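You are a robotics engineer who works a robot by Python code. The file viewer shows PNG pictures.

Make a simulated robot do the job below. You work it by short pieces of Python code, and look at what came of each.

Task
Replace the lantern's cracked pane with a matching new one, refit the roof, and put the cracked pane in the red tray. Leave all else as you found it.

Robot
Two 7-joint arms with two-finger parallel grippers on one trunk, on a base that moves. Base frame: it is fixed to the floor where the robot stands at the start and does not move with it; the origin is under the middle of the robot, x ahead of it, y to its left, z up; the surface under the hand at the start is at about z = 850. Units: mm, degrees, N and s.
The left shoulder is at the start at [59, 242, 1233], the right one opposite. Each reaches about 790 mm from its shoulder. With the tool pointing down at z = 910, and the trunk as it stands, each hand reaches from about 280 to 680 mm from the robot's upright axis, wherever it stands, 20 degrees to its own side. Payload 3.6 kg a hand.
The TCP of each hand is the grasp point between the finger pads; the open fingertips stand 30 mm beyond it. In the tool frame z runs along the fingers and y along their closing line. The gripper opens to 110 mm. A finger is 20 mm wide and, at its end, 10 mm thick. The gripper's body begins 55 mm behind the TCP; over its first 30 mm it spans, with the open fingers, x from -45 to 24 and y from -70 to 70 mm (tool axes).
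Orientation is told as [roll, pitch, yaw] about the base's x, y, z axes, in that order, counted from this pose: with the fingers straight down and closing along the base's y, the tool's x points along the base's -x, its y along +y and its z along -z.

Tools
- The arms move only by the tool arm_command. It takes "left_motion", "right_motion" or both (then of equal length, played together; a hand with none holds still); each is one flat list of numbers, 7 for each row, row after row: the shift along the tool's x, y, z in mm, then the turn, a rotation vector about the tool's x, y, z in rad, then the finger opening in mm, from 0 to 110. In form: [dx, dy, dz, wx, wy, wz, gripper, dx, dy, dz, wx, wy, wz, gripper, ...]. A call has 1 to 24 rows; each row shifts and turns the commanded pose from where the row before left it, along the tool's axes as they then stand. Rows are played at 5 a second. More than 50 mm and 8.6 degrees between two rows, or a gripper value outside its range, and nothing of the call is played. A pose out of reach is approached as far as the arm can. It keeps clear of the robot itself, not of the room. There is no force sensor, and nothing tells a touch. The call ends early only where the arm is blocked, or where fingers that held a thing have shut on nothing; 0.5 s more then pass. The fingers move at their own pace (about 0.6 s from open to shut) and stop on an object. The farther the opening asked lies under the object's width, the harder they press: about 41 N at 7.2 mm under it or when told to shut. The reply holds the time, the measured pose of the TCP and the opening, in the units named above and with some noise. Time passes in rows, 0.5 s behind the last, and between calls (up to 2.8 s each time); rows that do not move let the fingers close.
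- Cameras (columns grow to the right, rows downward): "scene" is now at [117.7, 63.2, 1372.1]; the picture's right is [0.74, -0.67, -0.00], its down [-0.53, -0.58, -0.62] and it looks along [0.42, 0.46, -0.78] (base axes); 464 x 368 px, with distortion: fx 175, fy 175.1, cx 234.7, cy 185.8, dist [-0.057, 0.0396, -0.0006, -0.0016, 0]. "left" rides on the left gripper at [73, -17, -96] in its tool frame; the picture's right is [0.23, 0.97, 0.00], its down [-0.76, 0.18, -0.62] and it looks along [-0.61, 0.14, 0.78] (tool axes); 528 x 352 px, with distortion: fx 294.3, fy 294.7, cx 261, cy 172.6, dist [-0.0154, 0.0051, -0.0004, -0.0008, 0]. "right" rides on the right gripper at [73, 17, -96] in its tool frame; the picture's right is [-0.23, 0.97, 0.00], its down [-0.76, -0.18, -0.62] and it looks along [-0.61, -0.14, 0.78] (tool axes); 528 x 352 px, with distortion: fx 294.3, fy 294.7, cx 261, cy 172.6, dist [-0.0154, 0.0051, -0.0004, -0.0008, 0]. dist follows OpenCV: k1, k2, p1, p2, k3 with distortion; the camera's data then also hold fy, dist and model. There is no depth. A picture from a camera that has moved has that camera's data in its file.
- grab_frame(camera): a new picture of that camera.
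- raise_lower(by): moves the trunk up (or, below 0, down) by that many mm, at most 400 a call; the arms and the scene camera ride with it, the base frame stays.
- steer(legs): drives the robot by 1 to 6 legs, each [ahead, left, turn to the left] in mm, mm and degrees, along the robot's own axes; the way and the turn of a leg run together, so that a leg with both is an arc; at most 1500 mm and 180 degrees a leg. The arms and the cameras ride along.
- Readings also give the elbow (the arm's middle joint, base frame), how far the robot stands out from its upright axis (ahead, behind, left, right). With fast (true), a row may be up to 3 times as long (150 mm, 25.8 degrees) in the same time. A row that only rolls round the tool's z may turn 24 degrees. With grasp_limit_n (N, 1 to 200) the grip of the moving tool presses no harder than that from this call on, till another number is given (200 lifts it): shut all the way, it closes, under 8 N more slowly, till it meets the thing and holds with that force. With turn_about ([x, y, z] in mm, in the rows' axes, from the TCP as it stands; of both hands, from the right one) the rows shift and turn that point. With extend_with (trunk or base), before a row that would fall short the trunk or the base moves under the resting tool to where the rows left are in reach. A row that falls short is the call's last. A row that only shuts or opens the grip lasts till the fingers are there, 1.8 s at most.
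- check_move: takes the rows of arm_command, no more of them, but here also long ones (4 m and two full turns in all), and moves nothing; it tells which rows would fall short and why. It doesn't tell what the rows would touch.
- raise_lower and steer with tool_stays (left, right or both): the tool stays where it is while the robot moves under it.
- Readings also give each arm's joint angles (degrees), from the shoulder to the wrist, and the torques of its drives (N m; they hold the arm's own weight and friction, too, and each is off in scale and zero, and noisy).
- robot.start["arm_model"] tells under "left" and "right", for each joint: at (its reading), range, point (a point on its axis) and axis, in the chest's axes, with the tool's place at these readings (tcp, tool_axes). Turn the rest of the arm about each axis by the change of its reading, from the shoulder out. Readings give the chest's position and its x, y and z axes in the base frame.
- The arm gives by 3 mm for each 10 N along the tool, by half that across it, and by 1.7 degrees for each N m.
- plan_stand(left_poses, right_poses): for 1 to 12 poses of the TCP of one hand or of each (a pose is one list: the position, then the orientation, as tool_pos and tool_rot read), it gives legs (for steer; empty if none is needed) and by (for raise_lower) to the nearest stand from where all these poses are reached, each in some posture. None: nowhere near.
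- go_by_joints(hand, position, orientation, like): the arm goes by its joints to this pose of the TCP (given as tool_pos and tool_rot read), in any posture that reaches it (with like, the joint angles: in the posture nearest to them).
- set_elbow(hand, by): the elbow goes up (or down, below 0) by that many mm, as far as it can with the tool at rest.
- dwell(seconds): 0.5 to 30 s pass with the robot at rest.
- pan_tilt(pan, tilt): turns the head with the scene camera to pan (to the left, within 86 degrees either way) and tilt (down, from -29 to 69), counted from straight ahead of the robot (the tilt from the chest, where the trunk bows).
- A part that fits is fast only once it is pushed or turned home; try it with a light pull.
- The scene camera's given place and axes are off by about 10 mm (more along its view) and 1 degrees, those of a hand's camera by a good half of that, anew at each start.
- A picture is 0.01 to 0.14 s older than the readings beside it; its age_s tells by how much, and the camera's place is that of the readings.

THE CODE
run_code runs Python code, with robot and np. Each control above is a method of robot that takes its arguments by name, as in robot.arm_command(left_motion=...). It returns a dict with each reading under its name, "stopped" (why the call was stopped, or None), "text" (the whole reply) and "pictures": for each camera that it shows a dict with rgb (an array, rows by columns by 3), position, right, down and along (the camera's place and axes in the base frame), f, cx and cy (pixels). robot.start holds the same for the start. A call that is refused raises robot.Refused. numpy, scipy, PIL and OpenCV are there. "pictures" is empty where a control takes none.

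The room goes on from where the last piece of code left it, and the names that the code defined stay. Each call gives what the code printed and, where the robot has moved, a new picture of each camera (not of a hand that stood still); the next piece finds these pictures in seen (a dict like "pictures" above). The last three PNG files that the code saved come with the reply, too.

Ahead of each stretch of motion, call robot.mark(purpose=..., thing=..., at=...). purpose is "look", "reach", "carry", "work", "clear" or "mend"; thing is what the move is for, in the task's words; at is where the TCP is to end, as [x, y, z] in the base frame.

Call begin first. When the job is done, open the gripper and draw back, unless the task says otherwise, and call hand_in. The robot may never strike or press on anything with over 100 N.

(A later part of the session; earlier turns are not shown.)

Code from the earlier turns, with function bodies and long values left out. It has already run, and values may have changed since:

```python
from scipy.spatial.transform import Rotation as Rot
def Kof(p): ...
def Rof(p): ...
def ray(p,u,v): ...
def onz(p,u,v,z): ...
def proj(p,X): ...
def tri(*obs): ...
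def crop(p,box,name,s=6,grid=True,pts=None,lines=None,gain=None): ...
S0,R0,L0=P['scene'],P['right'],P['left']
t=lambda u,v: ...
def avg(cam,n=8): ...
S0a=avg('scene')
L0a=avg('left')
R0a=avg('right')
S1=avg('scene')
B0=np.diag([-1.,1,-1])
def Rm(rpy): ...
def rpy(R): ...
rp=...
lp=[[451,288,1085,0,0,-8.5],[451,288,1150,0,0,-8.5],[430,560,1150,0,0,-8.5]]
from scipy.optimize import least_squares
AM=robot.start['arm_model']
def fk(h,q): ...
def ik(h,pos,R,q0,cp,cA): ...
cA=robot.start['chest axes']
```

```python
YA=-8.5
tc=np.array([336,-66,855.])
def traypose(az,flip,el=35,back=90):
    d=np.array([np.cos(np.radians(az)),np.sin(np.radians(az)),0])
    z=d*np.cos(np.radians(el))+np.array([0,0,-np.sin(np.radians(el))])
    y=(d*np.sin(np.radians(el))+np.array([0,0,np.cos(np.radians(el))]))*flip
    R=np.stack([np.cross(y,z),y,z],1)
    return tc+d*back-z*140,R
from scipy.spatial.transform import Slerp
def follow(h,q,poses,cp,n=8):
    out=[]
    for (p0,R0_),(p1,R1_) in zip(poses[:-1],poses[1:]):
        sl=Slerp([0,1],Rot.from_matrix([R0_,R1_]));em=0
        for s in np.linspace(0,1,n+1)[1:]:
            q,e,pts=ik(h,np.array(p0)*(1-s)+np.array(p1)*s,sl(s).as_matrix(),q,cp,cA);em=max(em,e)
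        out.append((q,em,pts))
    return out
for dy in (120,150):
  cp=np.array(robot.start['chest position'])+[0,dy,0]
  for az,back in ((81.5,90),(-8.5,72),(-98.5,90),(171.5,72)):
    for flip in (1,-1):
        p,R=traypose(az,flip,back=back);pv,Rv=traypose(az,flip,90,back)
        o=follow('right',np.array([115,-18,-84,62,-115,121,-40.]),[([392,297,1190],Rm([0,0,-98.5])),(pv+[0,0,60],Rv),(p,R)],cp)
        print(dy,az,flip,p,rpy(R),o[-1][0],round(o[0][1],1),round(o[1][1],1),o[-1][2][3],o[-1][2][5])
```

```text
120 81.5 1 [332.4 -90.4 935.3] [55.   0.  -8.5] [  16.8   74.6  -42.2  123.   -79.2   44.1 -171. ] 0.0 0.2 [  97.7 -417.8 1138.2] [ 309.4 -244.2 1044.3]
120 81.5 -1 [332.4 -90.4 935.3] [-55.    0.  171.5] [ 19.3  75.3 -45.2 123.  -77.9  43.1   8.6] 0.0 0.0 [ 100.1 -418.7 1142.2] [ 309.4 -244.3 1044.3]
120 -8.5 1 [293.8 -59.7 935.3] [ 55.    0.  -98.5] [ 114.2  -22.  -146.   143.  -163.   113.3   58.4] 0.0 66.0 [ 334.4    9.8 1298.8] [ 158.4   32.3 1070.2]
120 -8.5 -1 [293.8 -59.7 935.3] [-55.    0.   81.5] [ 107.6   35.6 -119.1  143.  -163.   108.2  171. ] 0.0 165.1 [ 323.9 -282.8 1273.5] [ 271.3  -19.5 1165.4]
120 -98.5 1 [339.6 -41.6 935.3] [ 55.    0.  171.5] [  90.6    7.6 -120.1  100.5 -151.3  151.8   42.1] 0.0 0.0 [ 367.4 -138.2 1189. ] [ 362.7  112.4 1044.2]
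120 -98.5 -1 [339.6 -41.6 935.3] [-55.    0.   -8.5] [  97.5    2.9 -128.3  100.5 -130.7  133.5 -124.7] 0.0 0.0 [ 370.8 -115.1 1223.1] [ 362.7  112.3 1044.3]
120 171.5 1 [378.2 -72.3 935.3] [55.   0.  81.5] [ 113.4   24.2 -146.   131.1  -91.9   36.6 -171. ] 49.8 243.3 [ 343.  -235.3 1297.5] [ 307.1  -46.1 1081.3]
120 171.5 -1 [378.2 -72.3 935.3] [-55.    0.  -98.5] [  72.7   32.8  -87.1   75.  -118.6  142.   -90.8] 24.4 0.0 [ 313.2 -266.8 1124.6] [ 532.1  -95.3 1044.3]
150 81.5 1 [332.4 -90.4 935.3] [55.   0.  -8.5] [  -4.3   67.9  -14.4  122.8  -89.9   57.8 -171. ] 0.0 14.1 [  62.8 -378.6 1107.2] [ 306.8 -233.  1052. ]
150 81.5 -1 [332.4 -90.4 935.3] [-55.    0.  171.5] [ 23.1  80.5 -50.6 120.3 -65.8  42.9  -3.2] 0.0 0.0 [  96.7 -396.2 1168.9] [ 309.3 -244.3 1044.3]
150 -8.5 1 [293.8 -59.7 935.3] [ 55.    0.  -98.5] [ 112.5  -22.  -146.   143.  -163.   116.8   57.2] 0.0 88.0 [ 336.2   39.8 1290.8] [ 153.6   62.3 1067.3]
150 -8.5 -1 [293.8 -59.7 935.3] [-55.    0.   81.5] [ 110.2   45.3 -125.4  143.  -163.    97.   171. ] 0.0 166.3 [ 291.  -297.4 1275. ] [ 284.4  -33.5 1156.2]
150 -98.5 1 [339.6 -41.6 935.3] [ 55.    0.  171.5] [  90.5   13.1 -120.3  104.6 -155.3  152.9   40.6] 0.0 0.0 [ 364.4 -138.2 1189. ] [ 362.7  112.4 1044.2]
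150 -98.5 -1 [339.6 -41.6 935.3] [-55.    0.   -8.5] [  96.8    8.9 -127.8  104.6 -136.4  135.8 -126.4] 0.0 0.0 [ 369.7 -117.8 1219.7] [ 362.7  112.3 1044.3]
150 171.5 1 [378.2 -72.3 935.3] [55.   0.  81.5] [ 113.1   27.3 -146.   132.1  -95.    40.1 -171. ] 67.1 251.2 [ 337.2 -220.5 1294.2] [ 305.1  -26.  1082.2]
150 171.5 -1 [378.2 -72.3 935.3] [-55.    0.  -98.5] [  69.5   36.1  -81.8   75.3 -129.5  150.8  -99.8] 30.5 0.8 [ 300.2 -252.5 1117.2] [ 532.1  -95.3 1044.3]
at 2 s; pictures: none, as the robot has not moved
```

```python
robot.mark(purpose='reach',thing='lantern roof',at=[327,466,1131])
r=robot.steer(legs=[[0,140,0]],tool_stays='both'); print(r['text'])
r=robot.pan_tilt(pan=20,tilt=48); print(r['text'])
S2=avg('scene');L2=avg('left');R2=avg('right')
crop(S2,(0,0,464,368),'a.png',3)
print(np.abs(L2['rgb']-L0a['rgb']).mean(),L2['position'],L0a['position'],R2['position'],R0a['position'])
```

```text
time_s: 5.2
left_tool_pos: [328.2, 470.7, 1131.1]
left_tool_rot: [-0.1, -0.1, -0.2]
left_grip_width: 110.0
left_joint angles: [1.2, 133.2, 5.1, 132.8, 143.6, -72.2, 58.1]
left_joint torques: [4.71, 5.29, 2.42, -4.16, 0.12, 0.03, -0.02]
left_elbow: [109.5, 610.3, 1447.6]
right_tool_pos: [279.5, 61.4, 1103.5]
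right_tool_rot: [0.0, 0.0, -0.3]
right_grip_width: 110.3
right_joint angles: [112.9, 28.9, -91.3, 136.3, -106.3, 101.5, -105.0]
right_joint torques: [13.75, -0.09, 8.14, -3.2, -0.15, 0.11, 0.13]
right_elbow: [329.9, -221.1, 1315.3]
trunk travel left (down, up): [-349.0, 414.0]
robot x, y, heading: [0.8, 145.7, -0.5]
stands out: [402.0, 272.0, 545.0, 427.0]
chest position: [38.8, 145.4, 1235.5]
chest axes: [[0.9942, -0.0047, -0.1076], [0.0048, 1.0, 0.0002], [0.1076, -0.0008, 0.9942]]
head pan, tilt: [-0.1, 44.9]
time_s: 6.4
left_tool_pos: [328.3, 471.1, 1131.0]
left_tool_rot: [-0.1, -0.1, -0.2]
left_grip_width: 110.0
left_joint angles: [1.2, 133.2, 5.0, 132.8, 143.6, -72.2, 58.0]
left_joint torques: [4.17, 5.91, 2.5, -4.11, 0.13, 0.02, -0.01]
left_elbow: [110.2, 610.8, 1444.7]
right_tool_pos: [279.6, 61.8, 1103.6]
right_tool_rot: [0.0, 0.0, -0.3]
right_grip_width: 110.3
right_joint angles: [112.9, 28.9, -91.3, 136.3, -106.3, 101.5, -105.0]
right_joint torques: [13.92, 0.63, 8.26, -3.07, -0.15, 0.14, 0.13]
right_elbow: [332.1, -221.3, 1314.2]
trunk travel left (down, up): [-349.0, 414.0]
robot x, y, heading: [0.8, 145.6, -0.5]
stands out: [402.0, 272.0, 546.0, 426.0]
chest position: [38.9, 145.7, 1235.5]
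chest axes: [[0.9942, -0.0047, -0.1077], [0.0047, 1.0, -0.0001], [0.1077, -0.0004, 0.9942]]
head pan, tilt: [20.1, 48.0]
4.734916862158517 [ 258.1  453.1 1228.2] [ 256.7  448.9 1227.9] [ 208.2   79.4 1198.8] [ 208.    74.4 1199. ]
at 6 s; pictures: scene, right, left, a.png
```

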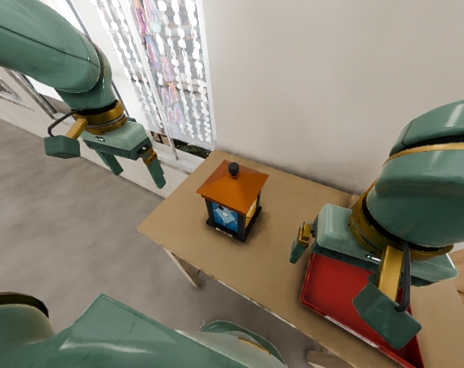

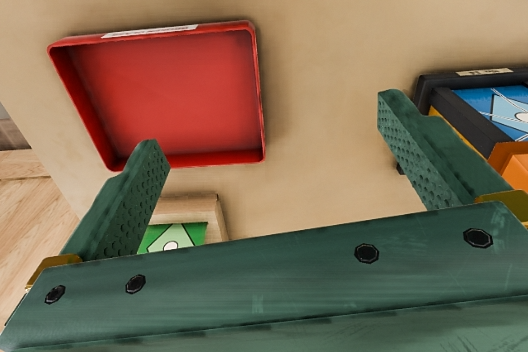

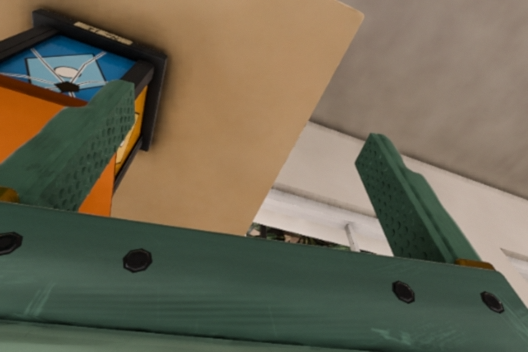

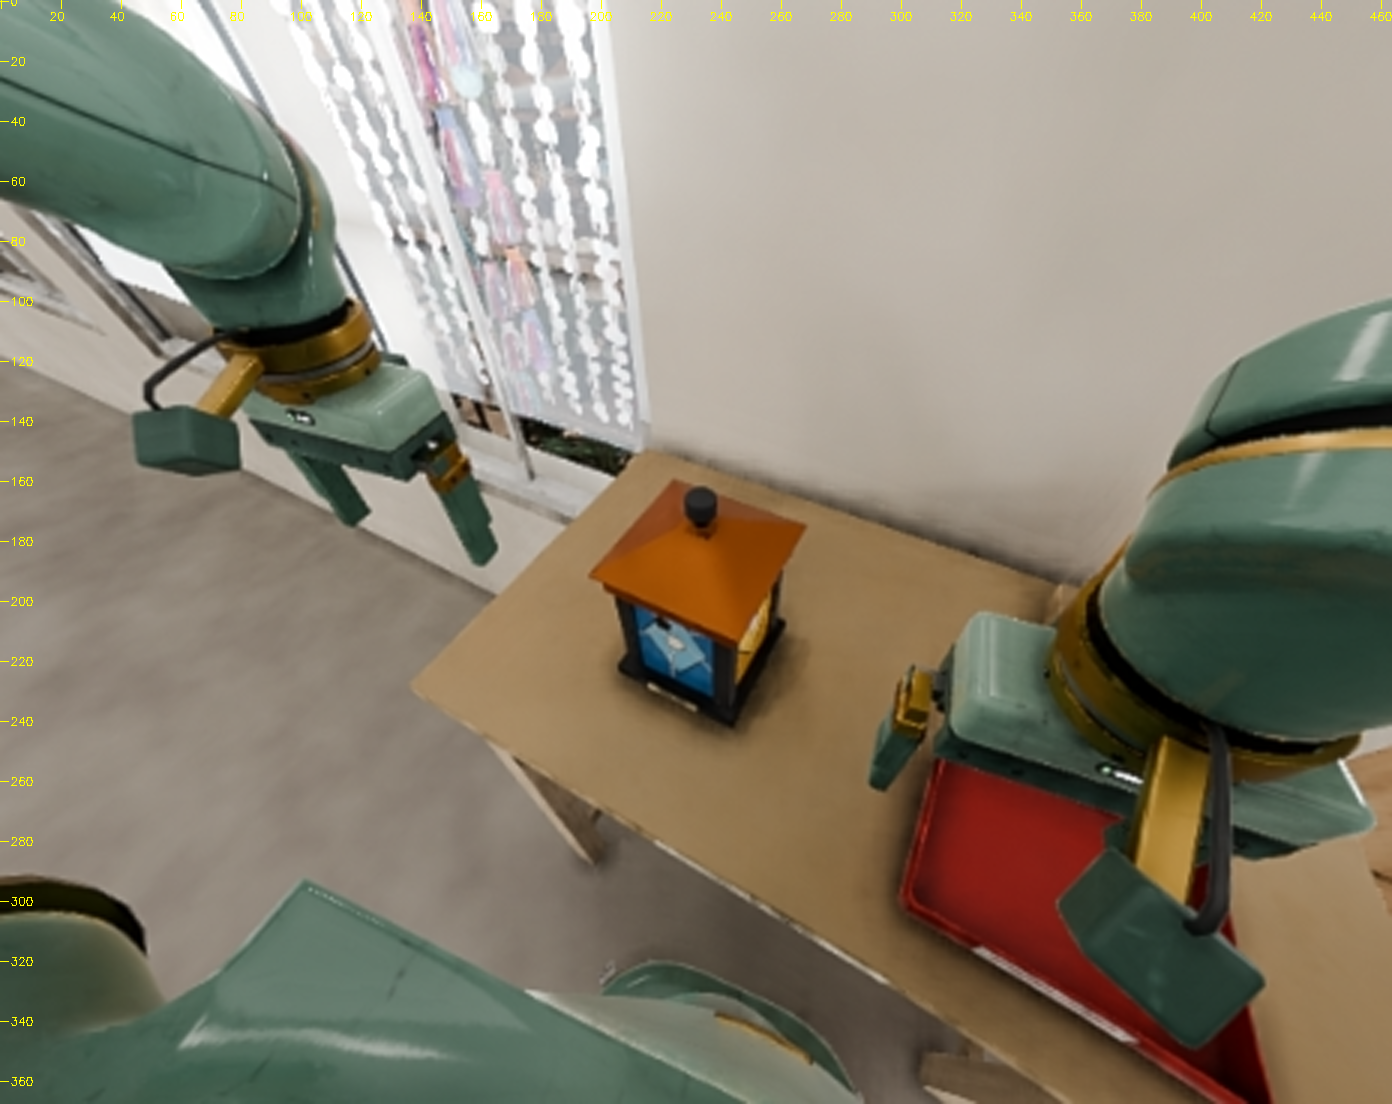

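```python
crop(S2,(185,152,280,250),'a.png',10,gain=0.75)
print(tri((S0a,269.6,136.3),(S2,233.2,166),(S1,116,186)))
for z in(1080,1090,1100):print(onz(S2,233.2,166,z))
c=[onz(S2,*q,1029) for q in[(196,191),(245,211.5),(268.5,174.5),(224.5,159.5)]];print(c,np.mean(c,0))
```

```text
(array([ 449.9,  289.5, 1088.4]), [3.6, 0.5, 3.2])
[ 458.   292.7 1080. ]
[ 447.5  288.8 1090. ]
[ 436.9  284.9 1100. ]
[array([ 387.4,  370.6, 1029. ]), array([ 370.1,  231.1, 1029. ]), array([ 512.1,  205.8, 1029. ]), array([ 531.1,  348.5, 1029. ])] [ 450.2  289.  1029. ]
at 6 s; pictures: a.png
```

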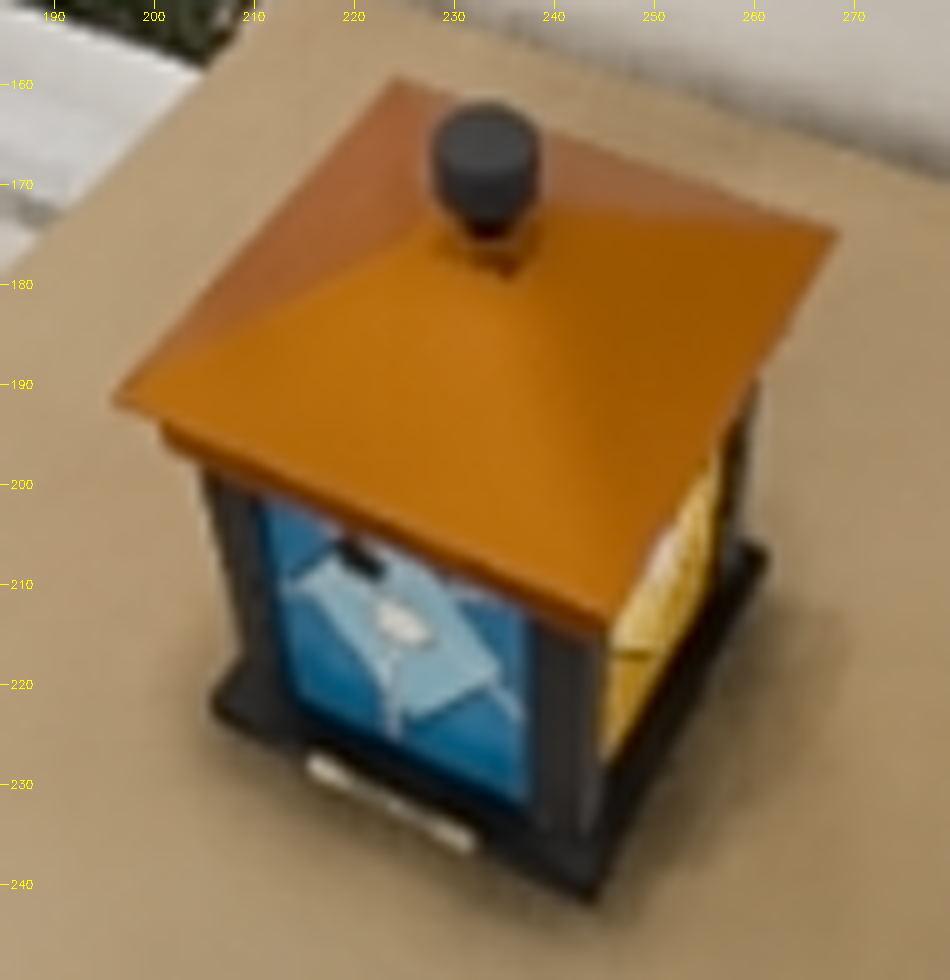

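```python
last=r
def meas(h,r=None):
    r=r or last; return np.array(r[h+'_tool_pos'],float),Rm(r[h+'_tool_rot'])
CMD={h:list(meas(h))+[110.] for h in('left','right')}
def plan(h,wps,step=35,astep=7.5,n=None,ease=True,blend=0):
    """wps: list of (pos,R or None,grip or None); polyline, corners blended; returns list of poses"""
    p,R,g=CMD[h];W=[(np.array(p,float),R,g)]
    for w in wps:
        W.append((np.array(w[0],float),W[-1][1] if w[1] is None else w[1],W[-1][2] if w[2] is None else w[2]))
    L=[max(np.linalg.norm(b[0]-a[0])/step,np.degrees(Rot.from_matrix(a[1].T@b[1]).magnitude())/astep,1e-3) for a,b in zip(W[:-1],W[1:])]
    T=np.r_[0,np.cumsum(L)];tot=T[-1]
    if n is None: n=int(np.ceil(tot+(1.0 if ease and tot>1.5 else 0)))
    w=np.ones(n)
    if ease and n>=3: w[0]=w[-1]=0.5
    s=np.minimum(np.cumsum(w)/w.sum()*tot,tot)
    sl=Slerp(T,Rot.from_matrix([x[1] for x in W]));PP=np.array([x[0] for x in W])
    def pos(x): return np.array([np.interp(x,T,PP[:,i]) for i in range(3)])
    out=[]
    for x in s:
        b=min(blend,x,tot-x)
        pp=np.mean([pos(x+d) for d in np.linspace(-b,b,9)],0)
        out.append((pp,sl(x).as_matrix(),float(np.interp(x,T,[y[2] for y in W]))))
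    return out
def rows(h,poses):
    p,R,g=CMD[h];o=[]
    for pp,RR,gg in poses:
        o+=list(R.T@(pp-p))+list(Rot.from_matrix(R.T@RR).as_rotvec())+[gg];p,R=pp,RR
    return [float(x) for x in o]
def show(r,hs=('left','right')):
    print('t',r['time_s'],'stopped',r['stopped'])
    for h in hs:
        print(h,r[h+'_tool_pos'],r[h+'_tool_rot'],'grip',r[h+'_grip_width'],'cmd',CMD[h][0],rpy(CMD[h][1]));print('   q',r[h+'_joint angles'],'tau',r[h+'_joint torques'],'elbow',r[h+'_elbow'])
def play(**kw):
    global last
    r=robot.arm_command(**{(k+'_motion' if k in('left','right') else k):(rows(k,v) if k in('left','right') else v) for k,v in kw.items()})
    hs=[k for k in kw if k in('left','right')]
    for h in hs: CMD[h]=list(kw[h][-1])
    last=r;show(r,hs)
    if r['stopped']: print(r['text'])
    return r
def check(**kw):
    print(robot.check_move(**{k+'_motion':rows(k,v) for k,v in kw.items()})['text'])
RL=Rm([0,0,YA])
ps=plan('left',[([420,370,1142],None,70),([450,289,1138],RL,60)],blend=1.5)
ps=[(p,Slerp([0,1],Rot.from_matrix([CMD['left'][1],RL]))((i+1)/len(ps)).as_matrix(),g) for i,(p,_,g) in enumerate(ps)]
check(left=ps)
robot.mark(purpose='reach',thing='lantern roof',at=[450,289,1138])
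r=play(left=ps)
L3=avg('left');crop(L3,(0,0,528,352),'a.png',3)
```

```text
every row is in reach
t 8.6 stopped None
left [450.8, 288.6, 1138.3] [0.1, 0.4, -8.3] grip 58.9 cmd [ 450.  289. 1138.] [ 0.   0.  -8.5]
   q [-53.5, 146.8, 68.3, 104.1, 143.3, -97.1, 85.5] tau [9.66, 0.65, 3.97, -3.07, 0.14, 0.1, -0.02] elbow [304.2, 533.4, 1364.1]
at 9 s; pictures: scene, left, a.png
```

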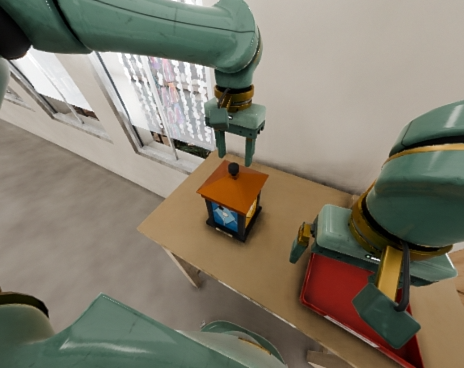

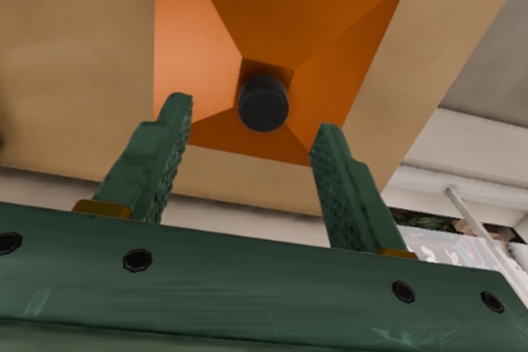

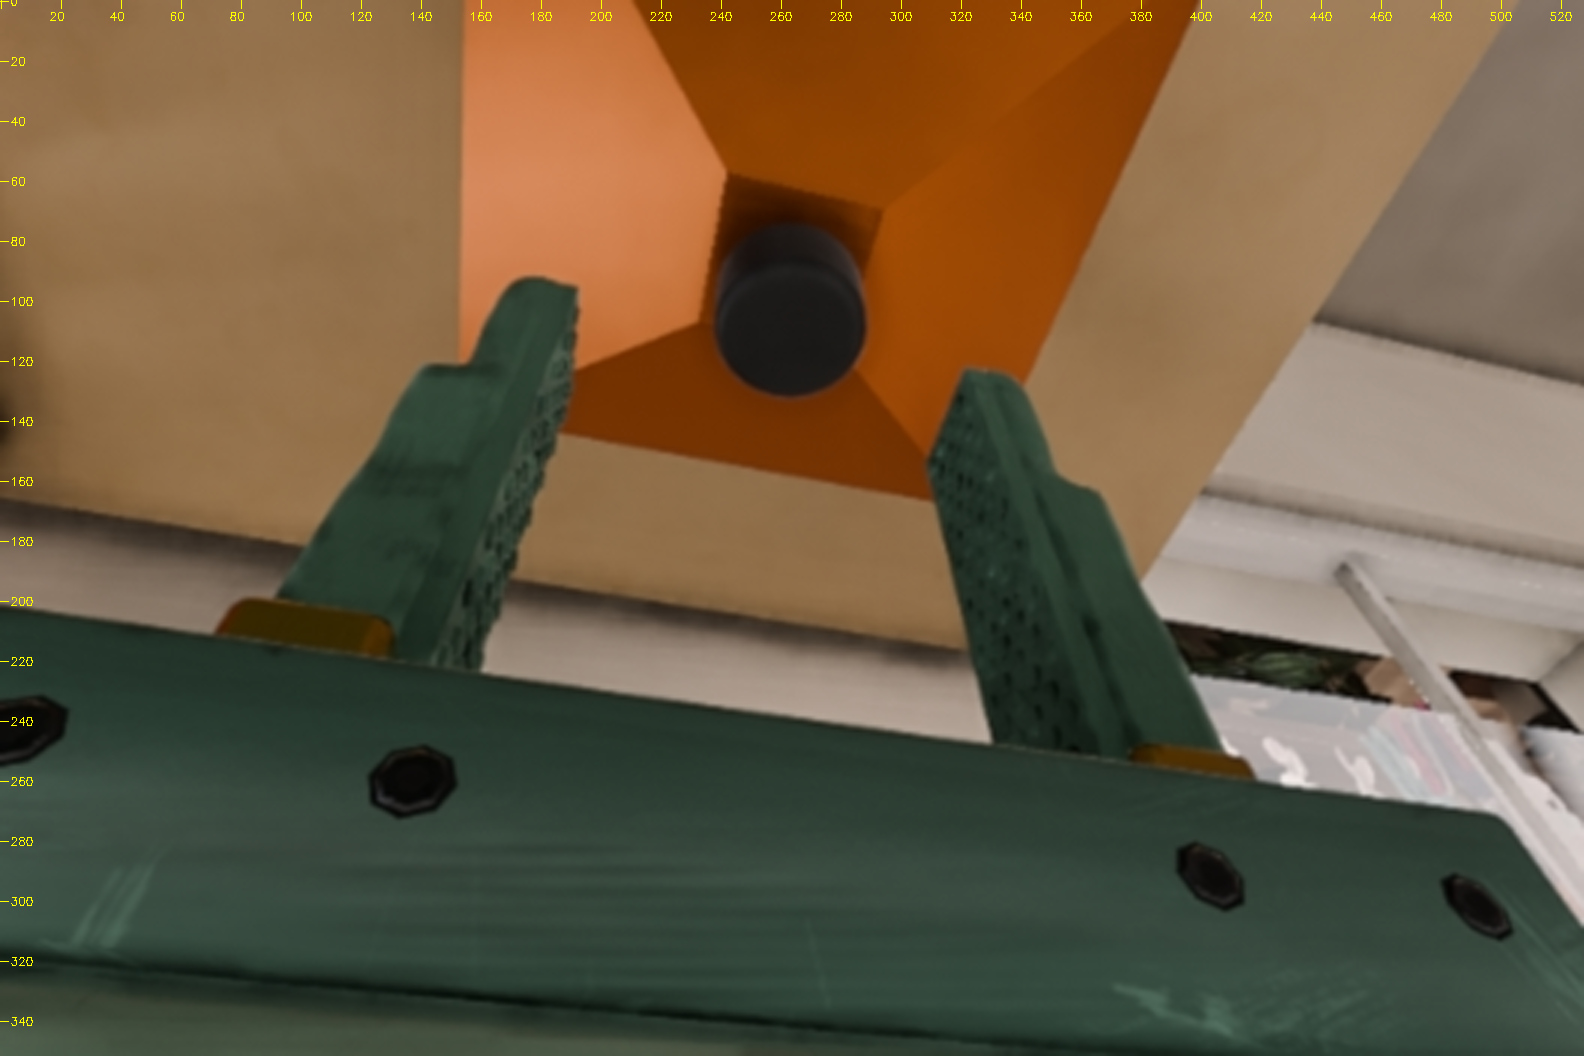

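```python
def fingerlines(h,p,r,w=None):
    tp,R=meas(h,r);w=w or r[h+'_grip_width'];L=[]
    for s in(-1,1):
        L.append(proj(p,[tp+R@np.array(x) for x in[(10,s*w/2,-30),(10,s*w/2,30),(-10,s*w/2,30),(-10,s*w/2,-30)]]))
    return L
rL3=last
crop(L3,(120,40,400,260),'a.png',5,lines=fingerlines('left',L3,last),gain=0.7)
crop(L0a,(40,60,480,280),'b.png',3,lines=fingerlines('left',L0a,robot.start),gain=0.7)
crop(R0a,(40,60,480,280),'c.png',3,lines=fingerlines('right',R0a,robot.start),gain=0.7)
S3=avg('scene')
print(tri((L3,263,109.5),(S2,233.2,166),(S0a,269.6,136.3)))
for z in (1080,1085,1090,1095): print(onz(L3,263,109.5,z),np.linalg.norm(onz(L3,238,108,z)-onz(L3,288.3,108,z)))
for z in (1025,1030):
  for a,b in[((186,143.5),(310,166)),((154.5,0),(152.5,120)),((398,0),(341.5,126))]:
    A,B=onz(L3,*a,z),onz(L3,*b,z);print(A,B,np.degrees(np.arctan2(*(B-A)[[1,0]])))
```

```text
(array([ 448.8,  288.3, 1092.2]), [1.9, 2.5, 1.5])
[ 456.4  287.9 1080. ] 28.827608111281595
[ 454.   287.6 1085. ] 27.898883623160415
[ 451.5  287.4 1090. ] 26.97015913503923
[ 449.1  287.1 1095. ] 26.04143464691799
[ 519.6  228.8 1025. ] [ 534.7  337.6 1025. ] 82.10458054801018
[ 414.6  216.9 1025. ] [ 499.5  203.8 1025. ] -8.776029591754776
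[ 401.8  368.7 1025. ] [ 492.6  355.6 1025. ] -8.202806446425093
[ 516.3  230.  1030. ] [ 531.1  336.2 1030. ] 82.10458054801023
[ 413.8  218.4 1030. ] [ 496.6  205.6 1030. ] -8.77602959175479
[ 401.3  366.5 1030. ] [ 489.9  353.8 1030. ] -8.20280644642511
at 9 s; pictures: a.png, b.png, c.png
```

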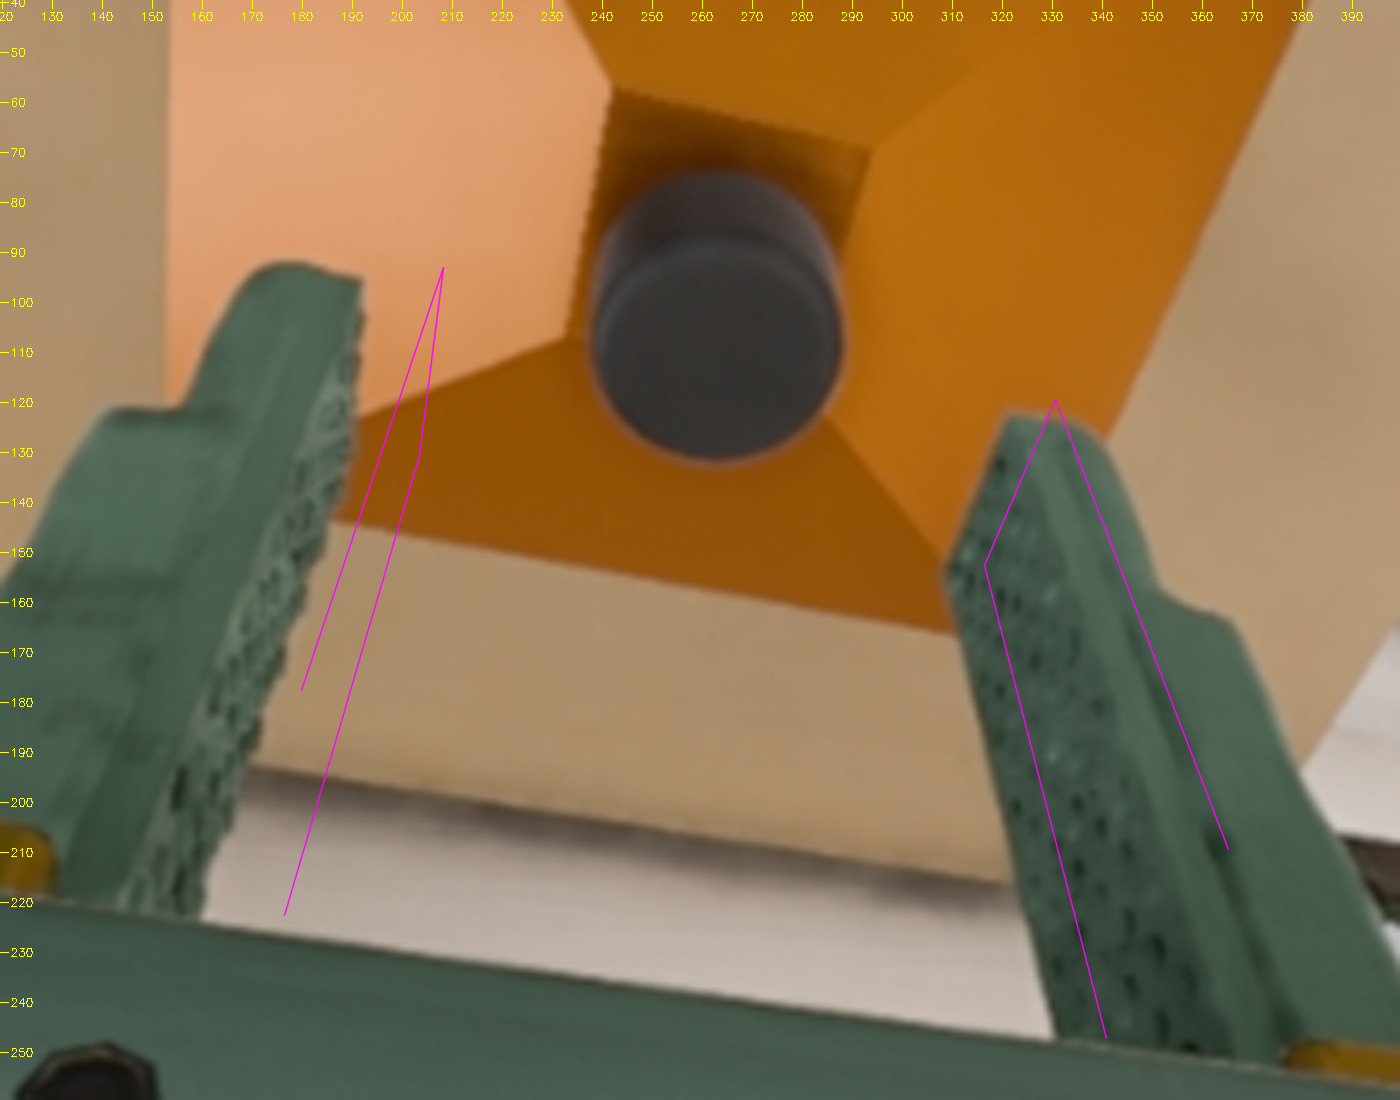

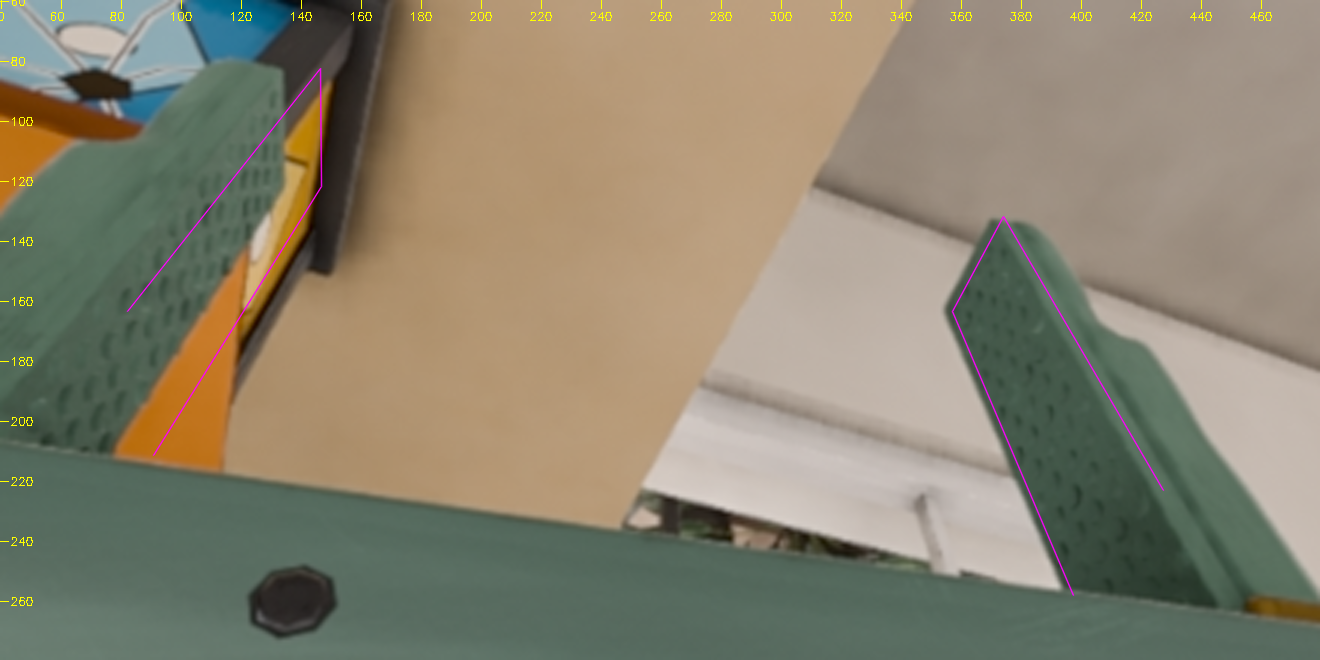

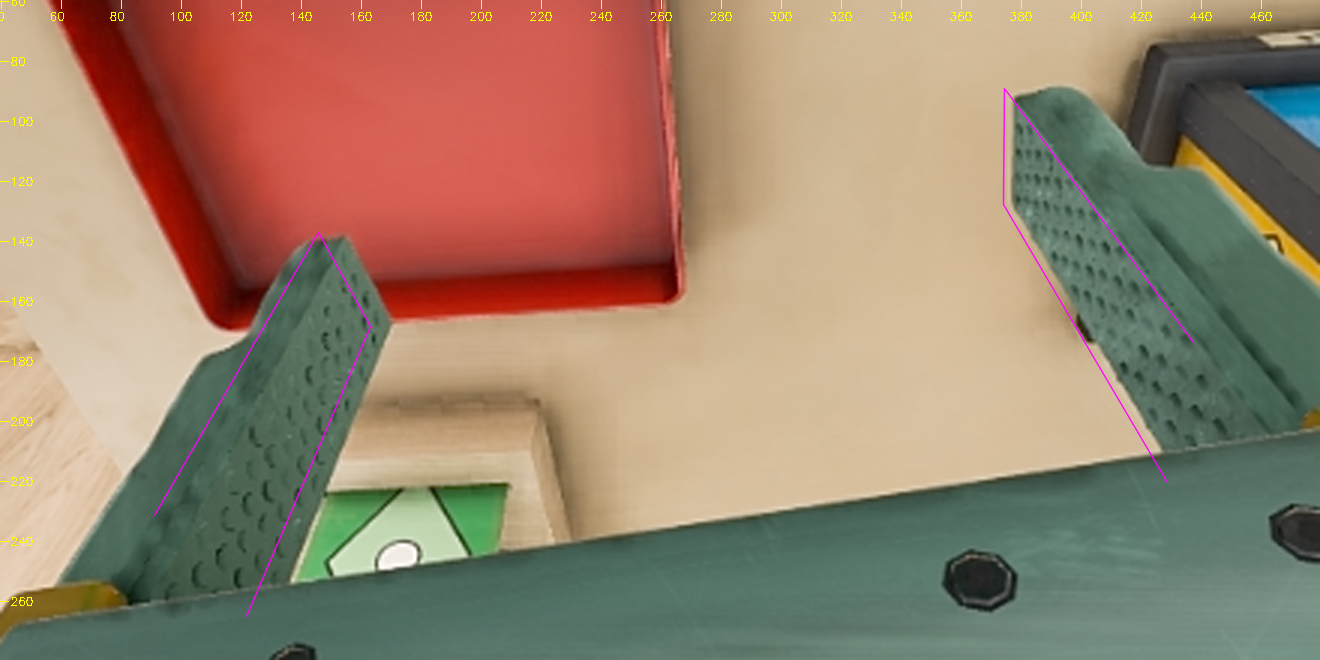

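```python
np.set_printoptions(precision=2,suppress=True)
def camtool(h,p,r):
    tp,R=meas(h,r);return R.T@(p['position']-tp),Rot.from_matrix(R.T@Rof(p)).as_euler('xyz',degrees=True)
print(camtool('left',L0,robot.start),camtool('left',L0a,robot.start),camtool('left',L3,rL3),camtool('left',rL3['pictures']['left'],rL3) if rL3['pictures'] else None)
print(camtool('right',R0,robot.start),camtool('right',R2,rL3))
for i in range(3):
    g=robot.grab_frame(camera='left');print(g.keys() if i==0 else '',g.get('left_tool_pos'),g['pictures']['left']['position'])
print(g['text'])
for h in('left','right'):
  for rr in (robot.start,rL3):
    p,R,_=fk(h,rr[h+'_joint angles']);A=np.array(rr['chest axes']);print(h,p@A+rr['chest position'],rpy(A.T@R),rr[h+'_tool_pos'],rr[h+'_tool_rot'])
crop(S3,(195,85,280,220),'a.png',8,lines=fingerlines('left',S3,rL3))
```

```text
(array([ 70.  , -16.99, -96.79]), array([-38.47,   0.04,  76.75])) (array([ 70.  , -16.99, -96.79]), array([-38.47,   0.04,  76.75])) (array([ 68.95, -18.79, -96.45]), array([-38.64,   0.07,  76.92])) None
(array([ 72.  ,  18.27, -94.97]), array([-38.52,  -0.11, 103.12])) (array([ 71.59,  17.33, -95.3 ]), array([-38.55,  -0.08, 103.01]))
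dict_keys(['stopped', 'text', 'taken', 'pictures']) None [ 380.5  279.7 1235.2]
 None [ 380.5  279.7 1235.2]
 None [ 380.5  279.7 1235.2]
taken
left [ 326.16  465.88 1132.42] [ 0.03 -0.04 -0.  ] [326.9, 465.6, 1131.2] [-0.1, -0.1, -0.1]
left [ 450.43  288.34 1138.83] [ 0.19  0.32 -8.37] [450.8, 288.6, 1138.3] [0.1, 0.4, -8.3]
right [ 278.24   56.14 1105.53] [ 0.08 -0.01  0.06] [280.0, 56.3, 1104.0] [0.1, 0.0, 0.0]
right [ 278.54   60.69 1104.4 ] [-0.    0.04 -0.27] [279.7, 61.7, 1103.5] [0.0, 0.0, -0.3]
at 9 s; pictures: a.png
```

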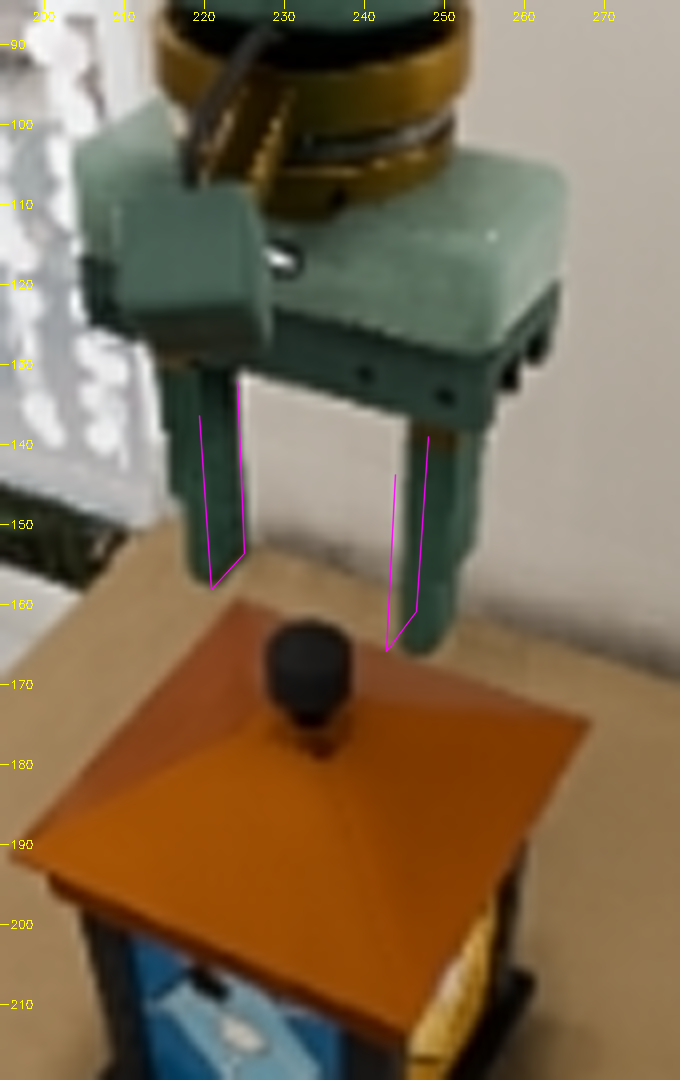

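```python
def blob(p,u,v,rad=20):
    g=p['rgb'].astype(float);x0,y0=max(0,u-rad),v-rad
    s=g[y0:v+rad,x0:u+rad];d=s[...,1]-s[...,0]
    m=d<0.45*np.median(d[[0,-1]]);ys,xs=np.nonzero(m);return xs.mean()+x0,ys.mean()+y0
scr={'left':{-1:blob(L3,137,260),1:blob(L3,403,292),2:blob(L3,492,302,15)},'right':{-2:blob(R2,55,294,14),-1:blob(R2,135,284,15),1:blob(R2,367,253),2:blob(R2,478,238)}}
print(scr)
tips={'left':[(110,1,-1,134,82.5),(110,-1,-1,134.5,121),(110,1,1,370,132.5),(110,-1,1,354.5,163),(60,1,-1,192,95.5),(60,-1,-1,189.5,133),(60,1,1,321.5,121.5),(60,-1,1,308.3,154)],
'right':[(110,1,-1,155,138.3),(110,-1,-1,170.3,167),(110,1,1,377.7,91.7),(110,-1,1,377,128)]}
NOM={'left':(np.array([73,-17,-96.]),Rot.from_euler('xyz',[-38.5,0,76.85],degrees=True).as_matrix()),'right':(np.array([73,17,-96.]),Rot.from_euler('xyz',[-38.5,0,103.15],degrees=True).as_matrix())}
def mk(base,pos,R):
    d=dict(base);d['position']=pos;d['right'],d['down'],d['along']=R.T;return d
def res(x):
    o=[]
    for i,h in enumerate(('left','right')):
        d=x[6*i:6*i+6];c=mk(L0,NOM[h][0]+d[:3],Rot.from_rotvec(np.radians(d[3:])).as_matrix()@NOM[h][1])
        for w,sx,sy,u,v in tips[h]: o+=list((proj(c,[sx*x[12],sy*(w/2+x[13]),30])[0]-[u,v])/0.8)
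        for k,uv in scr[h].items(): o+=list((proj(c,[x[14],np.sign(k)*x[15+abs(k)],x[15]])[0]-uv)/0.6)
        o+=list(d[:3]/4)+list(d[3:]/0.5)
    o+=[(x[12]-10)/1,x[13]/0.5,(x[14]-22)/4]
    return o
s=least_squares(res,np.r_[np.zeros(12),10,0,22,-62,28,52]);print(s.x,np.abs(s.fun).max())
CAL={h:(NOM[h][0]+s.x[6*i:6*i+3],Rot.from_rotvec(np.radians(s.x[6*i+3:6*i+6])).as_matrix()@NOM[h][1]) for i,h in enumerate(('left','right'))}
def cal(h,p,r=None,pose=None):
    tp,R=pose if pose is not None else meas(h,r);return mk(p,tp+R@CAL[h][0],R@CAL[h][1])
L3c=cal('left',L3,rL3);L0c=cal('left',L0a,robot.start);R0c=cal('right',R0a,robot.start)
print(tri((L3c,263,109.5),(S2,233.2,166),(S0a,269.6,136.3)))
for z in (1080,1085,1090,1095): print(onz(L3c,263,109.5,z),np.linalg.norm(onz(L3c,238,108,z)-onz(L3c,288.3,108,z)))
for z in (1055,1060,1065):
    c=[onz(L3c,*q,z) for q in[(233,107),(242,57),(294,69)]];print(c,(c[0]+c[2])/2)
print('base top FR',tri((L0c,36.5,12.5),(R0c,428.5,79.5)))
print('base bot FR',tri((L0c,44,9),(R0c,423,74)))
print('label',tri((L0c,77.5,25),(R0c,462.5,75)),tri((L0c,133.5,46),(R0c,516,71)))
print('diamond',tri((L0c,30,59),(R0c,494,119.5)))
```

```text
{'left': {-1: (np.float64(137.04580152671755), np.float64(260.07251908396944)), 1: (np.float64(402.9795321637427), np.float64(291.4824561403509)), 2: (np.float64(491.79787234042556), np.float64(301.7411347517731))}, 'right': {-2: (np.float64(54.58695652173913), np.float64(294.04782608695655)), -1: (np.float64(135.00375939849624), np.float64(283.8421052631579)), 1: (np.float64(366.24590163934425), np.float64(253.22950819672133)), 2: (np.float64(477.4401913875598), np.float64(237.85167464114832))}}
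[ -4.28   2.54   3.94  -0.71  -0.07   0.06   1.47  -1.4   -1.85   0.11
   0.1   -0.15   9.53  -0.01  22.98 -62.58  24.81  45.22] 1.4216458047869132
(array([ 451.55,  291.57, 1088.53]), [1.5, 2.4, 2.1])
[ 455.23  293.56 1080.  ] 28.04308725775635
[ 452.78  293.24 1085.  ] 27.11335280731595
[ 450.33  292.92 1090.  ] 26.183618356875495
[ 447.88  292.6  1095.  ] 25.25388390643504
[array([ 467.2 ,  275.64, 1055.  ]), array([ 435.23,  280.06, 1055.  ]), array([ 439.75,  311.34, 1055.  ])] [ 453.47  293.49 1055.  ]
[array([ 464.76,  275.87, 1060.  ]), array([ 433.7 ,  280.17, 1060.  ]), array([ 438.09,  310.56, 1060.  ])] [ 451.42  293.22 1060.  ]
[array([ 462.32,  276.11, 1065.  ]), array([ 432.16,  280.29, 1065.  ]), array([ 436.42,  309.78, 1065.  ])] [ 449.37  292.94 1065.  ]
base top FR (array([372.98, 233.26, 867.52]), [0.0, 0.0])
base bot FR (array([372.03, 233.16, 852.64]), [0.1, 0.1])
label (array([377.47, 272.95, 864.64]), [0.1, 0.1]) (array([386.58, 332.99, 864.72]), [0.2, 0.2])
diamond (array([391.49, 264.84, 943.62]), [0.2, 0.2])
at 9 s; pictures: none, as the robot has not moved
```

```python
np.set_printoptions(precision=1,suppress=True)
KN=np.array([450.7,293,1095.])
robot.mark(purpose='reach',thing='lantern roof',at=list(KN))
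ps=plan('left',[(KN,RL,44)],step=20)+[(KN,RL,0.)]
r=play(left=ps)
rL4=r
L4=avg('left');S4=avg('scene');R4=avg('right')
crop(S4,(185,120,280,250),'a.png',8,gain=0.75)
```

```text
t 10.9 stopped None
left [451.2, 292.9, 1096.5] [0.3, 0.4, -8.6] grip 26.9 cmd [ 450.7  293.  1095. ] [ 0.   0.  -8.5]
   q [-58.1, 145.8, 66.9, 106.4, 136.2, -92.4, 85.0] tau [10.43, -0.05, 4.73, -2.59, 0.22, -0.01, -0.03] elbow [310.6, 538.5, 1344.2]
at 11 s; pictures: scene, left, a.png
```

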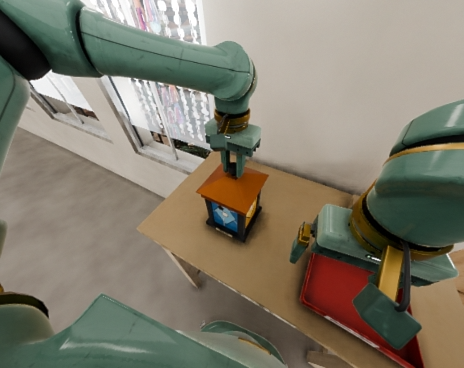

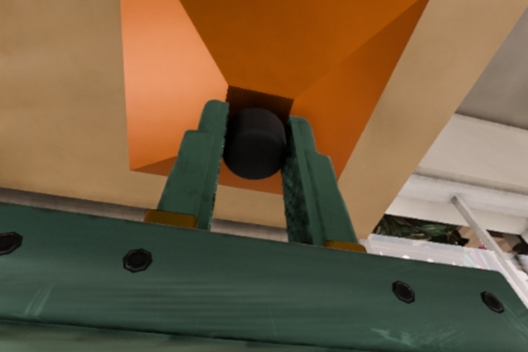

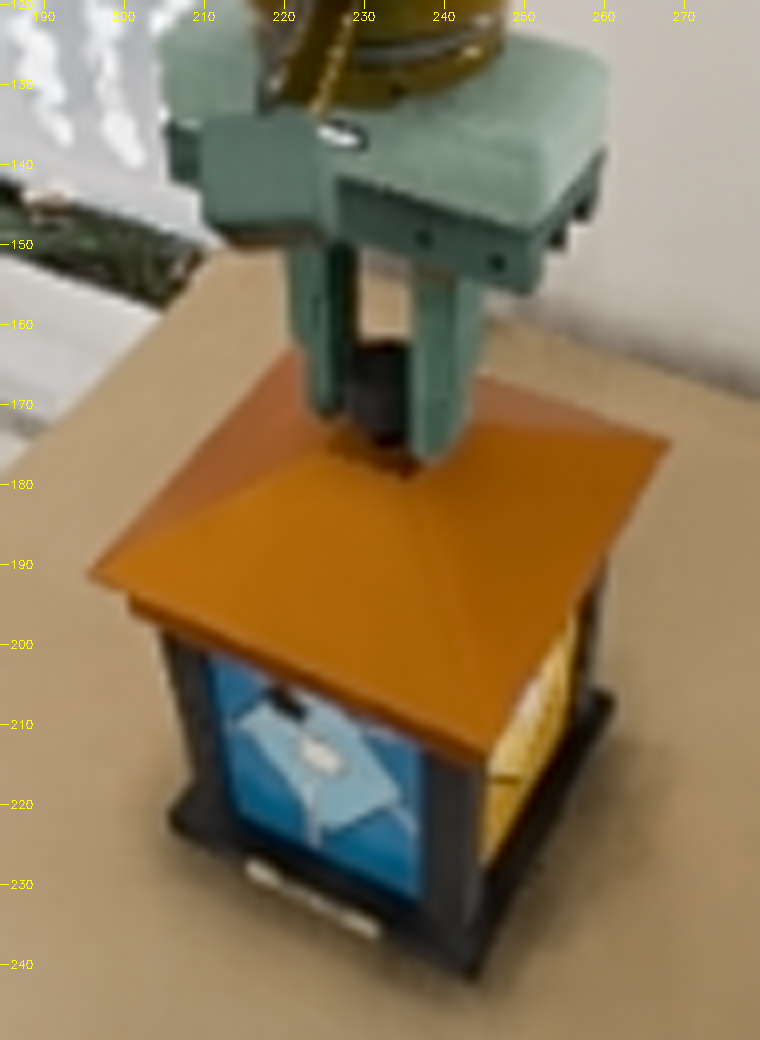

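```python
robot.mark(purpose='carry',thing='lantern roof',at=list(KN+[0,0,32]))
r=play(left=plan('left',[(KN+[0,0,32],RL,0)],step=8))
rL5=r
L5=avg('left');S5=avg('scene');R5=avg('right')
crop(S5,(185,120,280,250),'a.png',8,gain=0.75)
crop(R5,(370,50,528,215),'c.png',6,gain=0.7)
```

```text
t 12.5 stopped None
left [452.0, 293.6, 1126.7] [0.4, 0.4, -8.6] grip 26.9 cmd [ 450.7  293.  1127. ] [ 0.   0.  -8.5]
   q [-55.0, 145.7, 68.5, 105.3, 141.3, -96.6, 85.6] tau [10.01, 0.04, 4.77, -3.25, 0.13, 0.07, -0.03] elbow [304.2, 538.8, 1356.0]
at 13 s; pictures: scene, left, a.png, c.png
```

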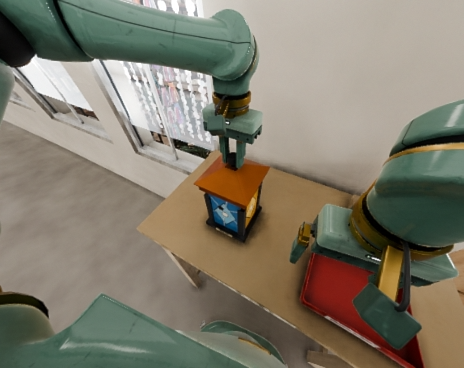

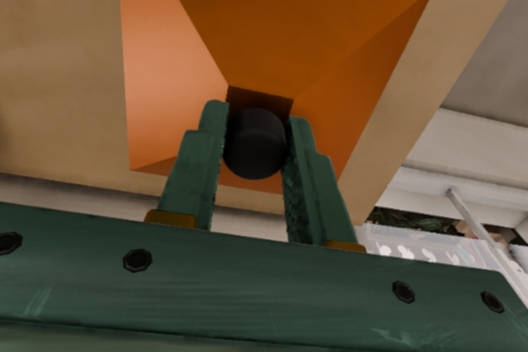

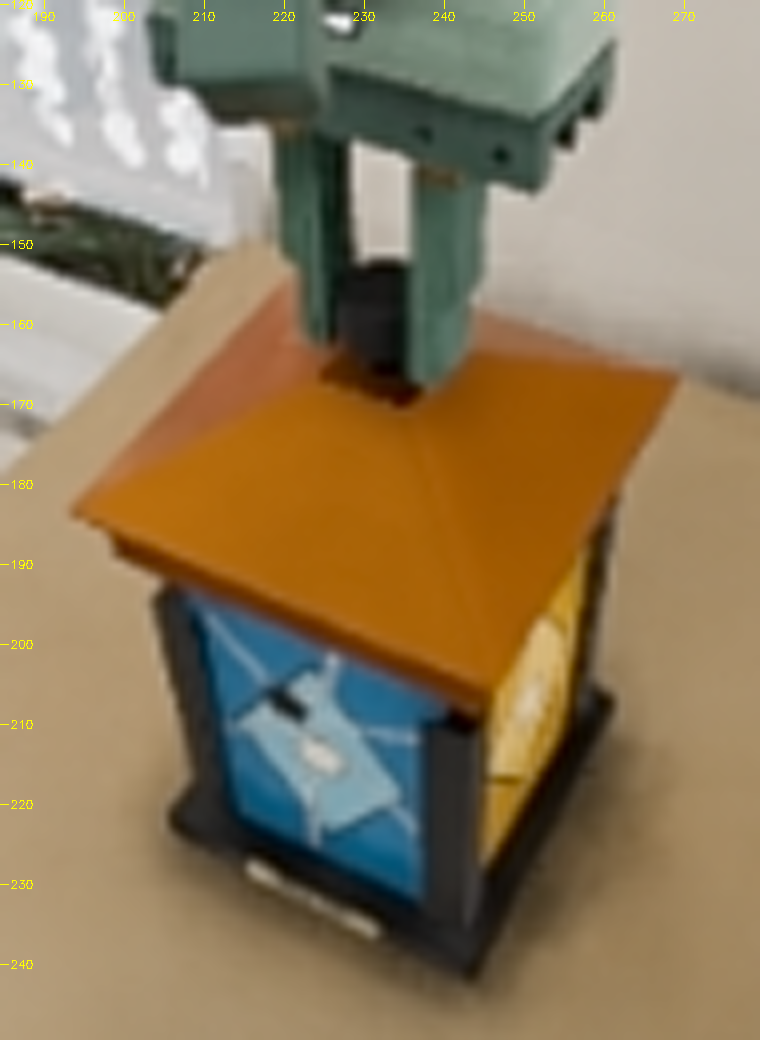

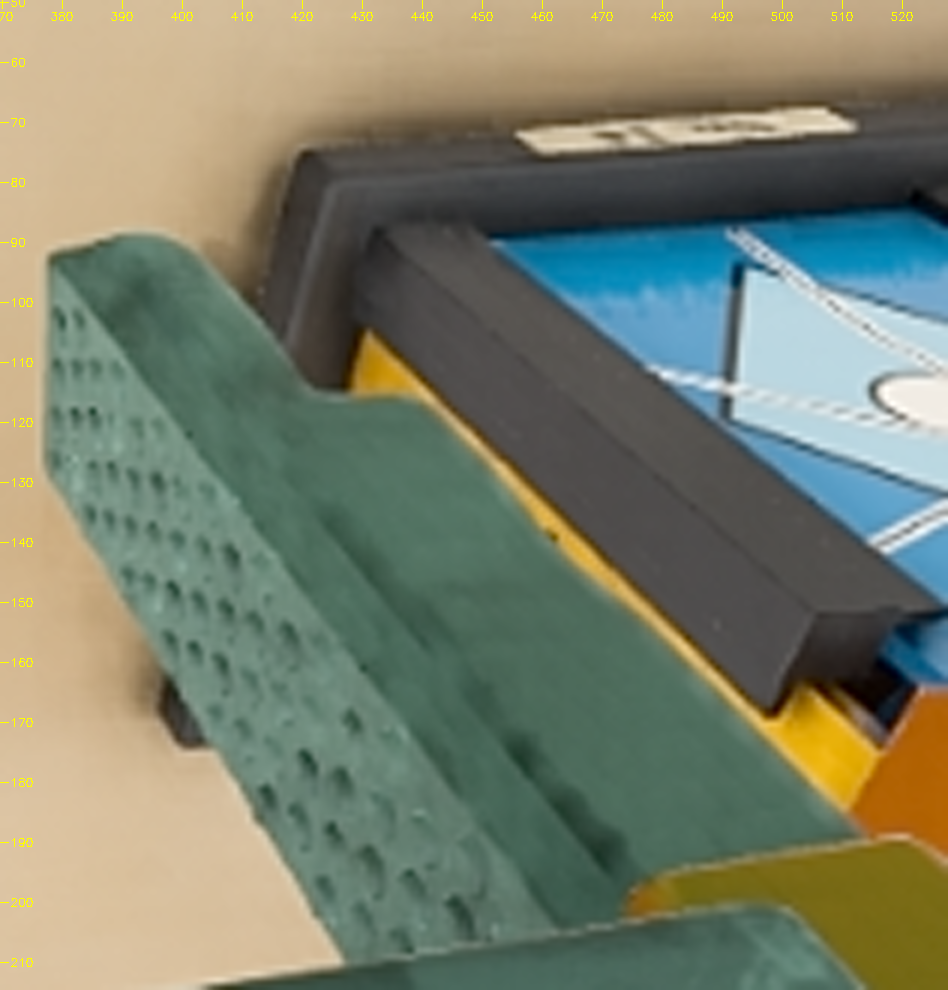

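```python
PARK=np.array([470,550,1155.])
ps=plan('left',[(KN+[0,0,65],RL,0),(PARK,RL,0)],step=30,blend=0.8)
check(left=ps)
robot.mark(purpose='carry',thing='lantern roof',at=list(PARK))
r=play(left=ps);r6=r
S6=avg('scene',12);R6=avg('right');L6=avg('left')
crop(S6,(185,150,280,250),'a.png',10,gain=0.7)
crop(R6,(450,110,528,215),'c.png',10,gain=0.7)
crop(L6,(0,0,200,200),'b.png',5,gain=0.7)
```

```text
every row is in reach
t 15.3 stopped None
left [470.6, 550.1, 1155.7] [0.4, 0.4, -8.6] grip 26.9 cmd [ 470.  550. 1155.] [ 0.   0.  -8.5]
   q [-50.2, 116.3, 65.2, 93.3, 143.9, -117.4, 58.1] tau [8.7, 5.26, 5.16, -2.2, 0.2, 0.06, -0.06] elbow [203.3, 652.6, 1312.5]
at 15 s; pictures: scene, left, a.png, c.png, b.png
```

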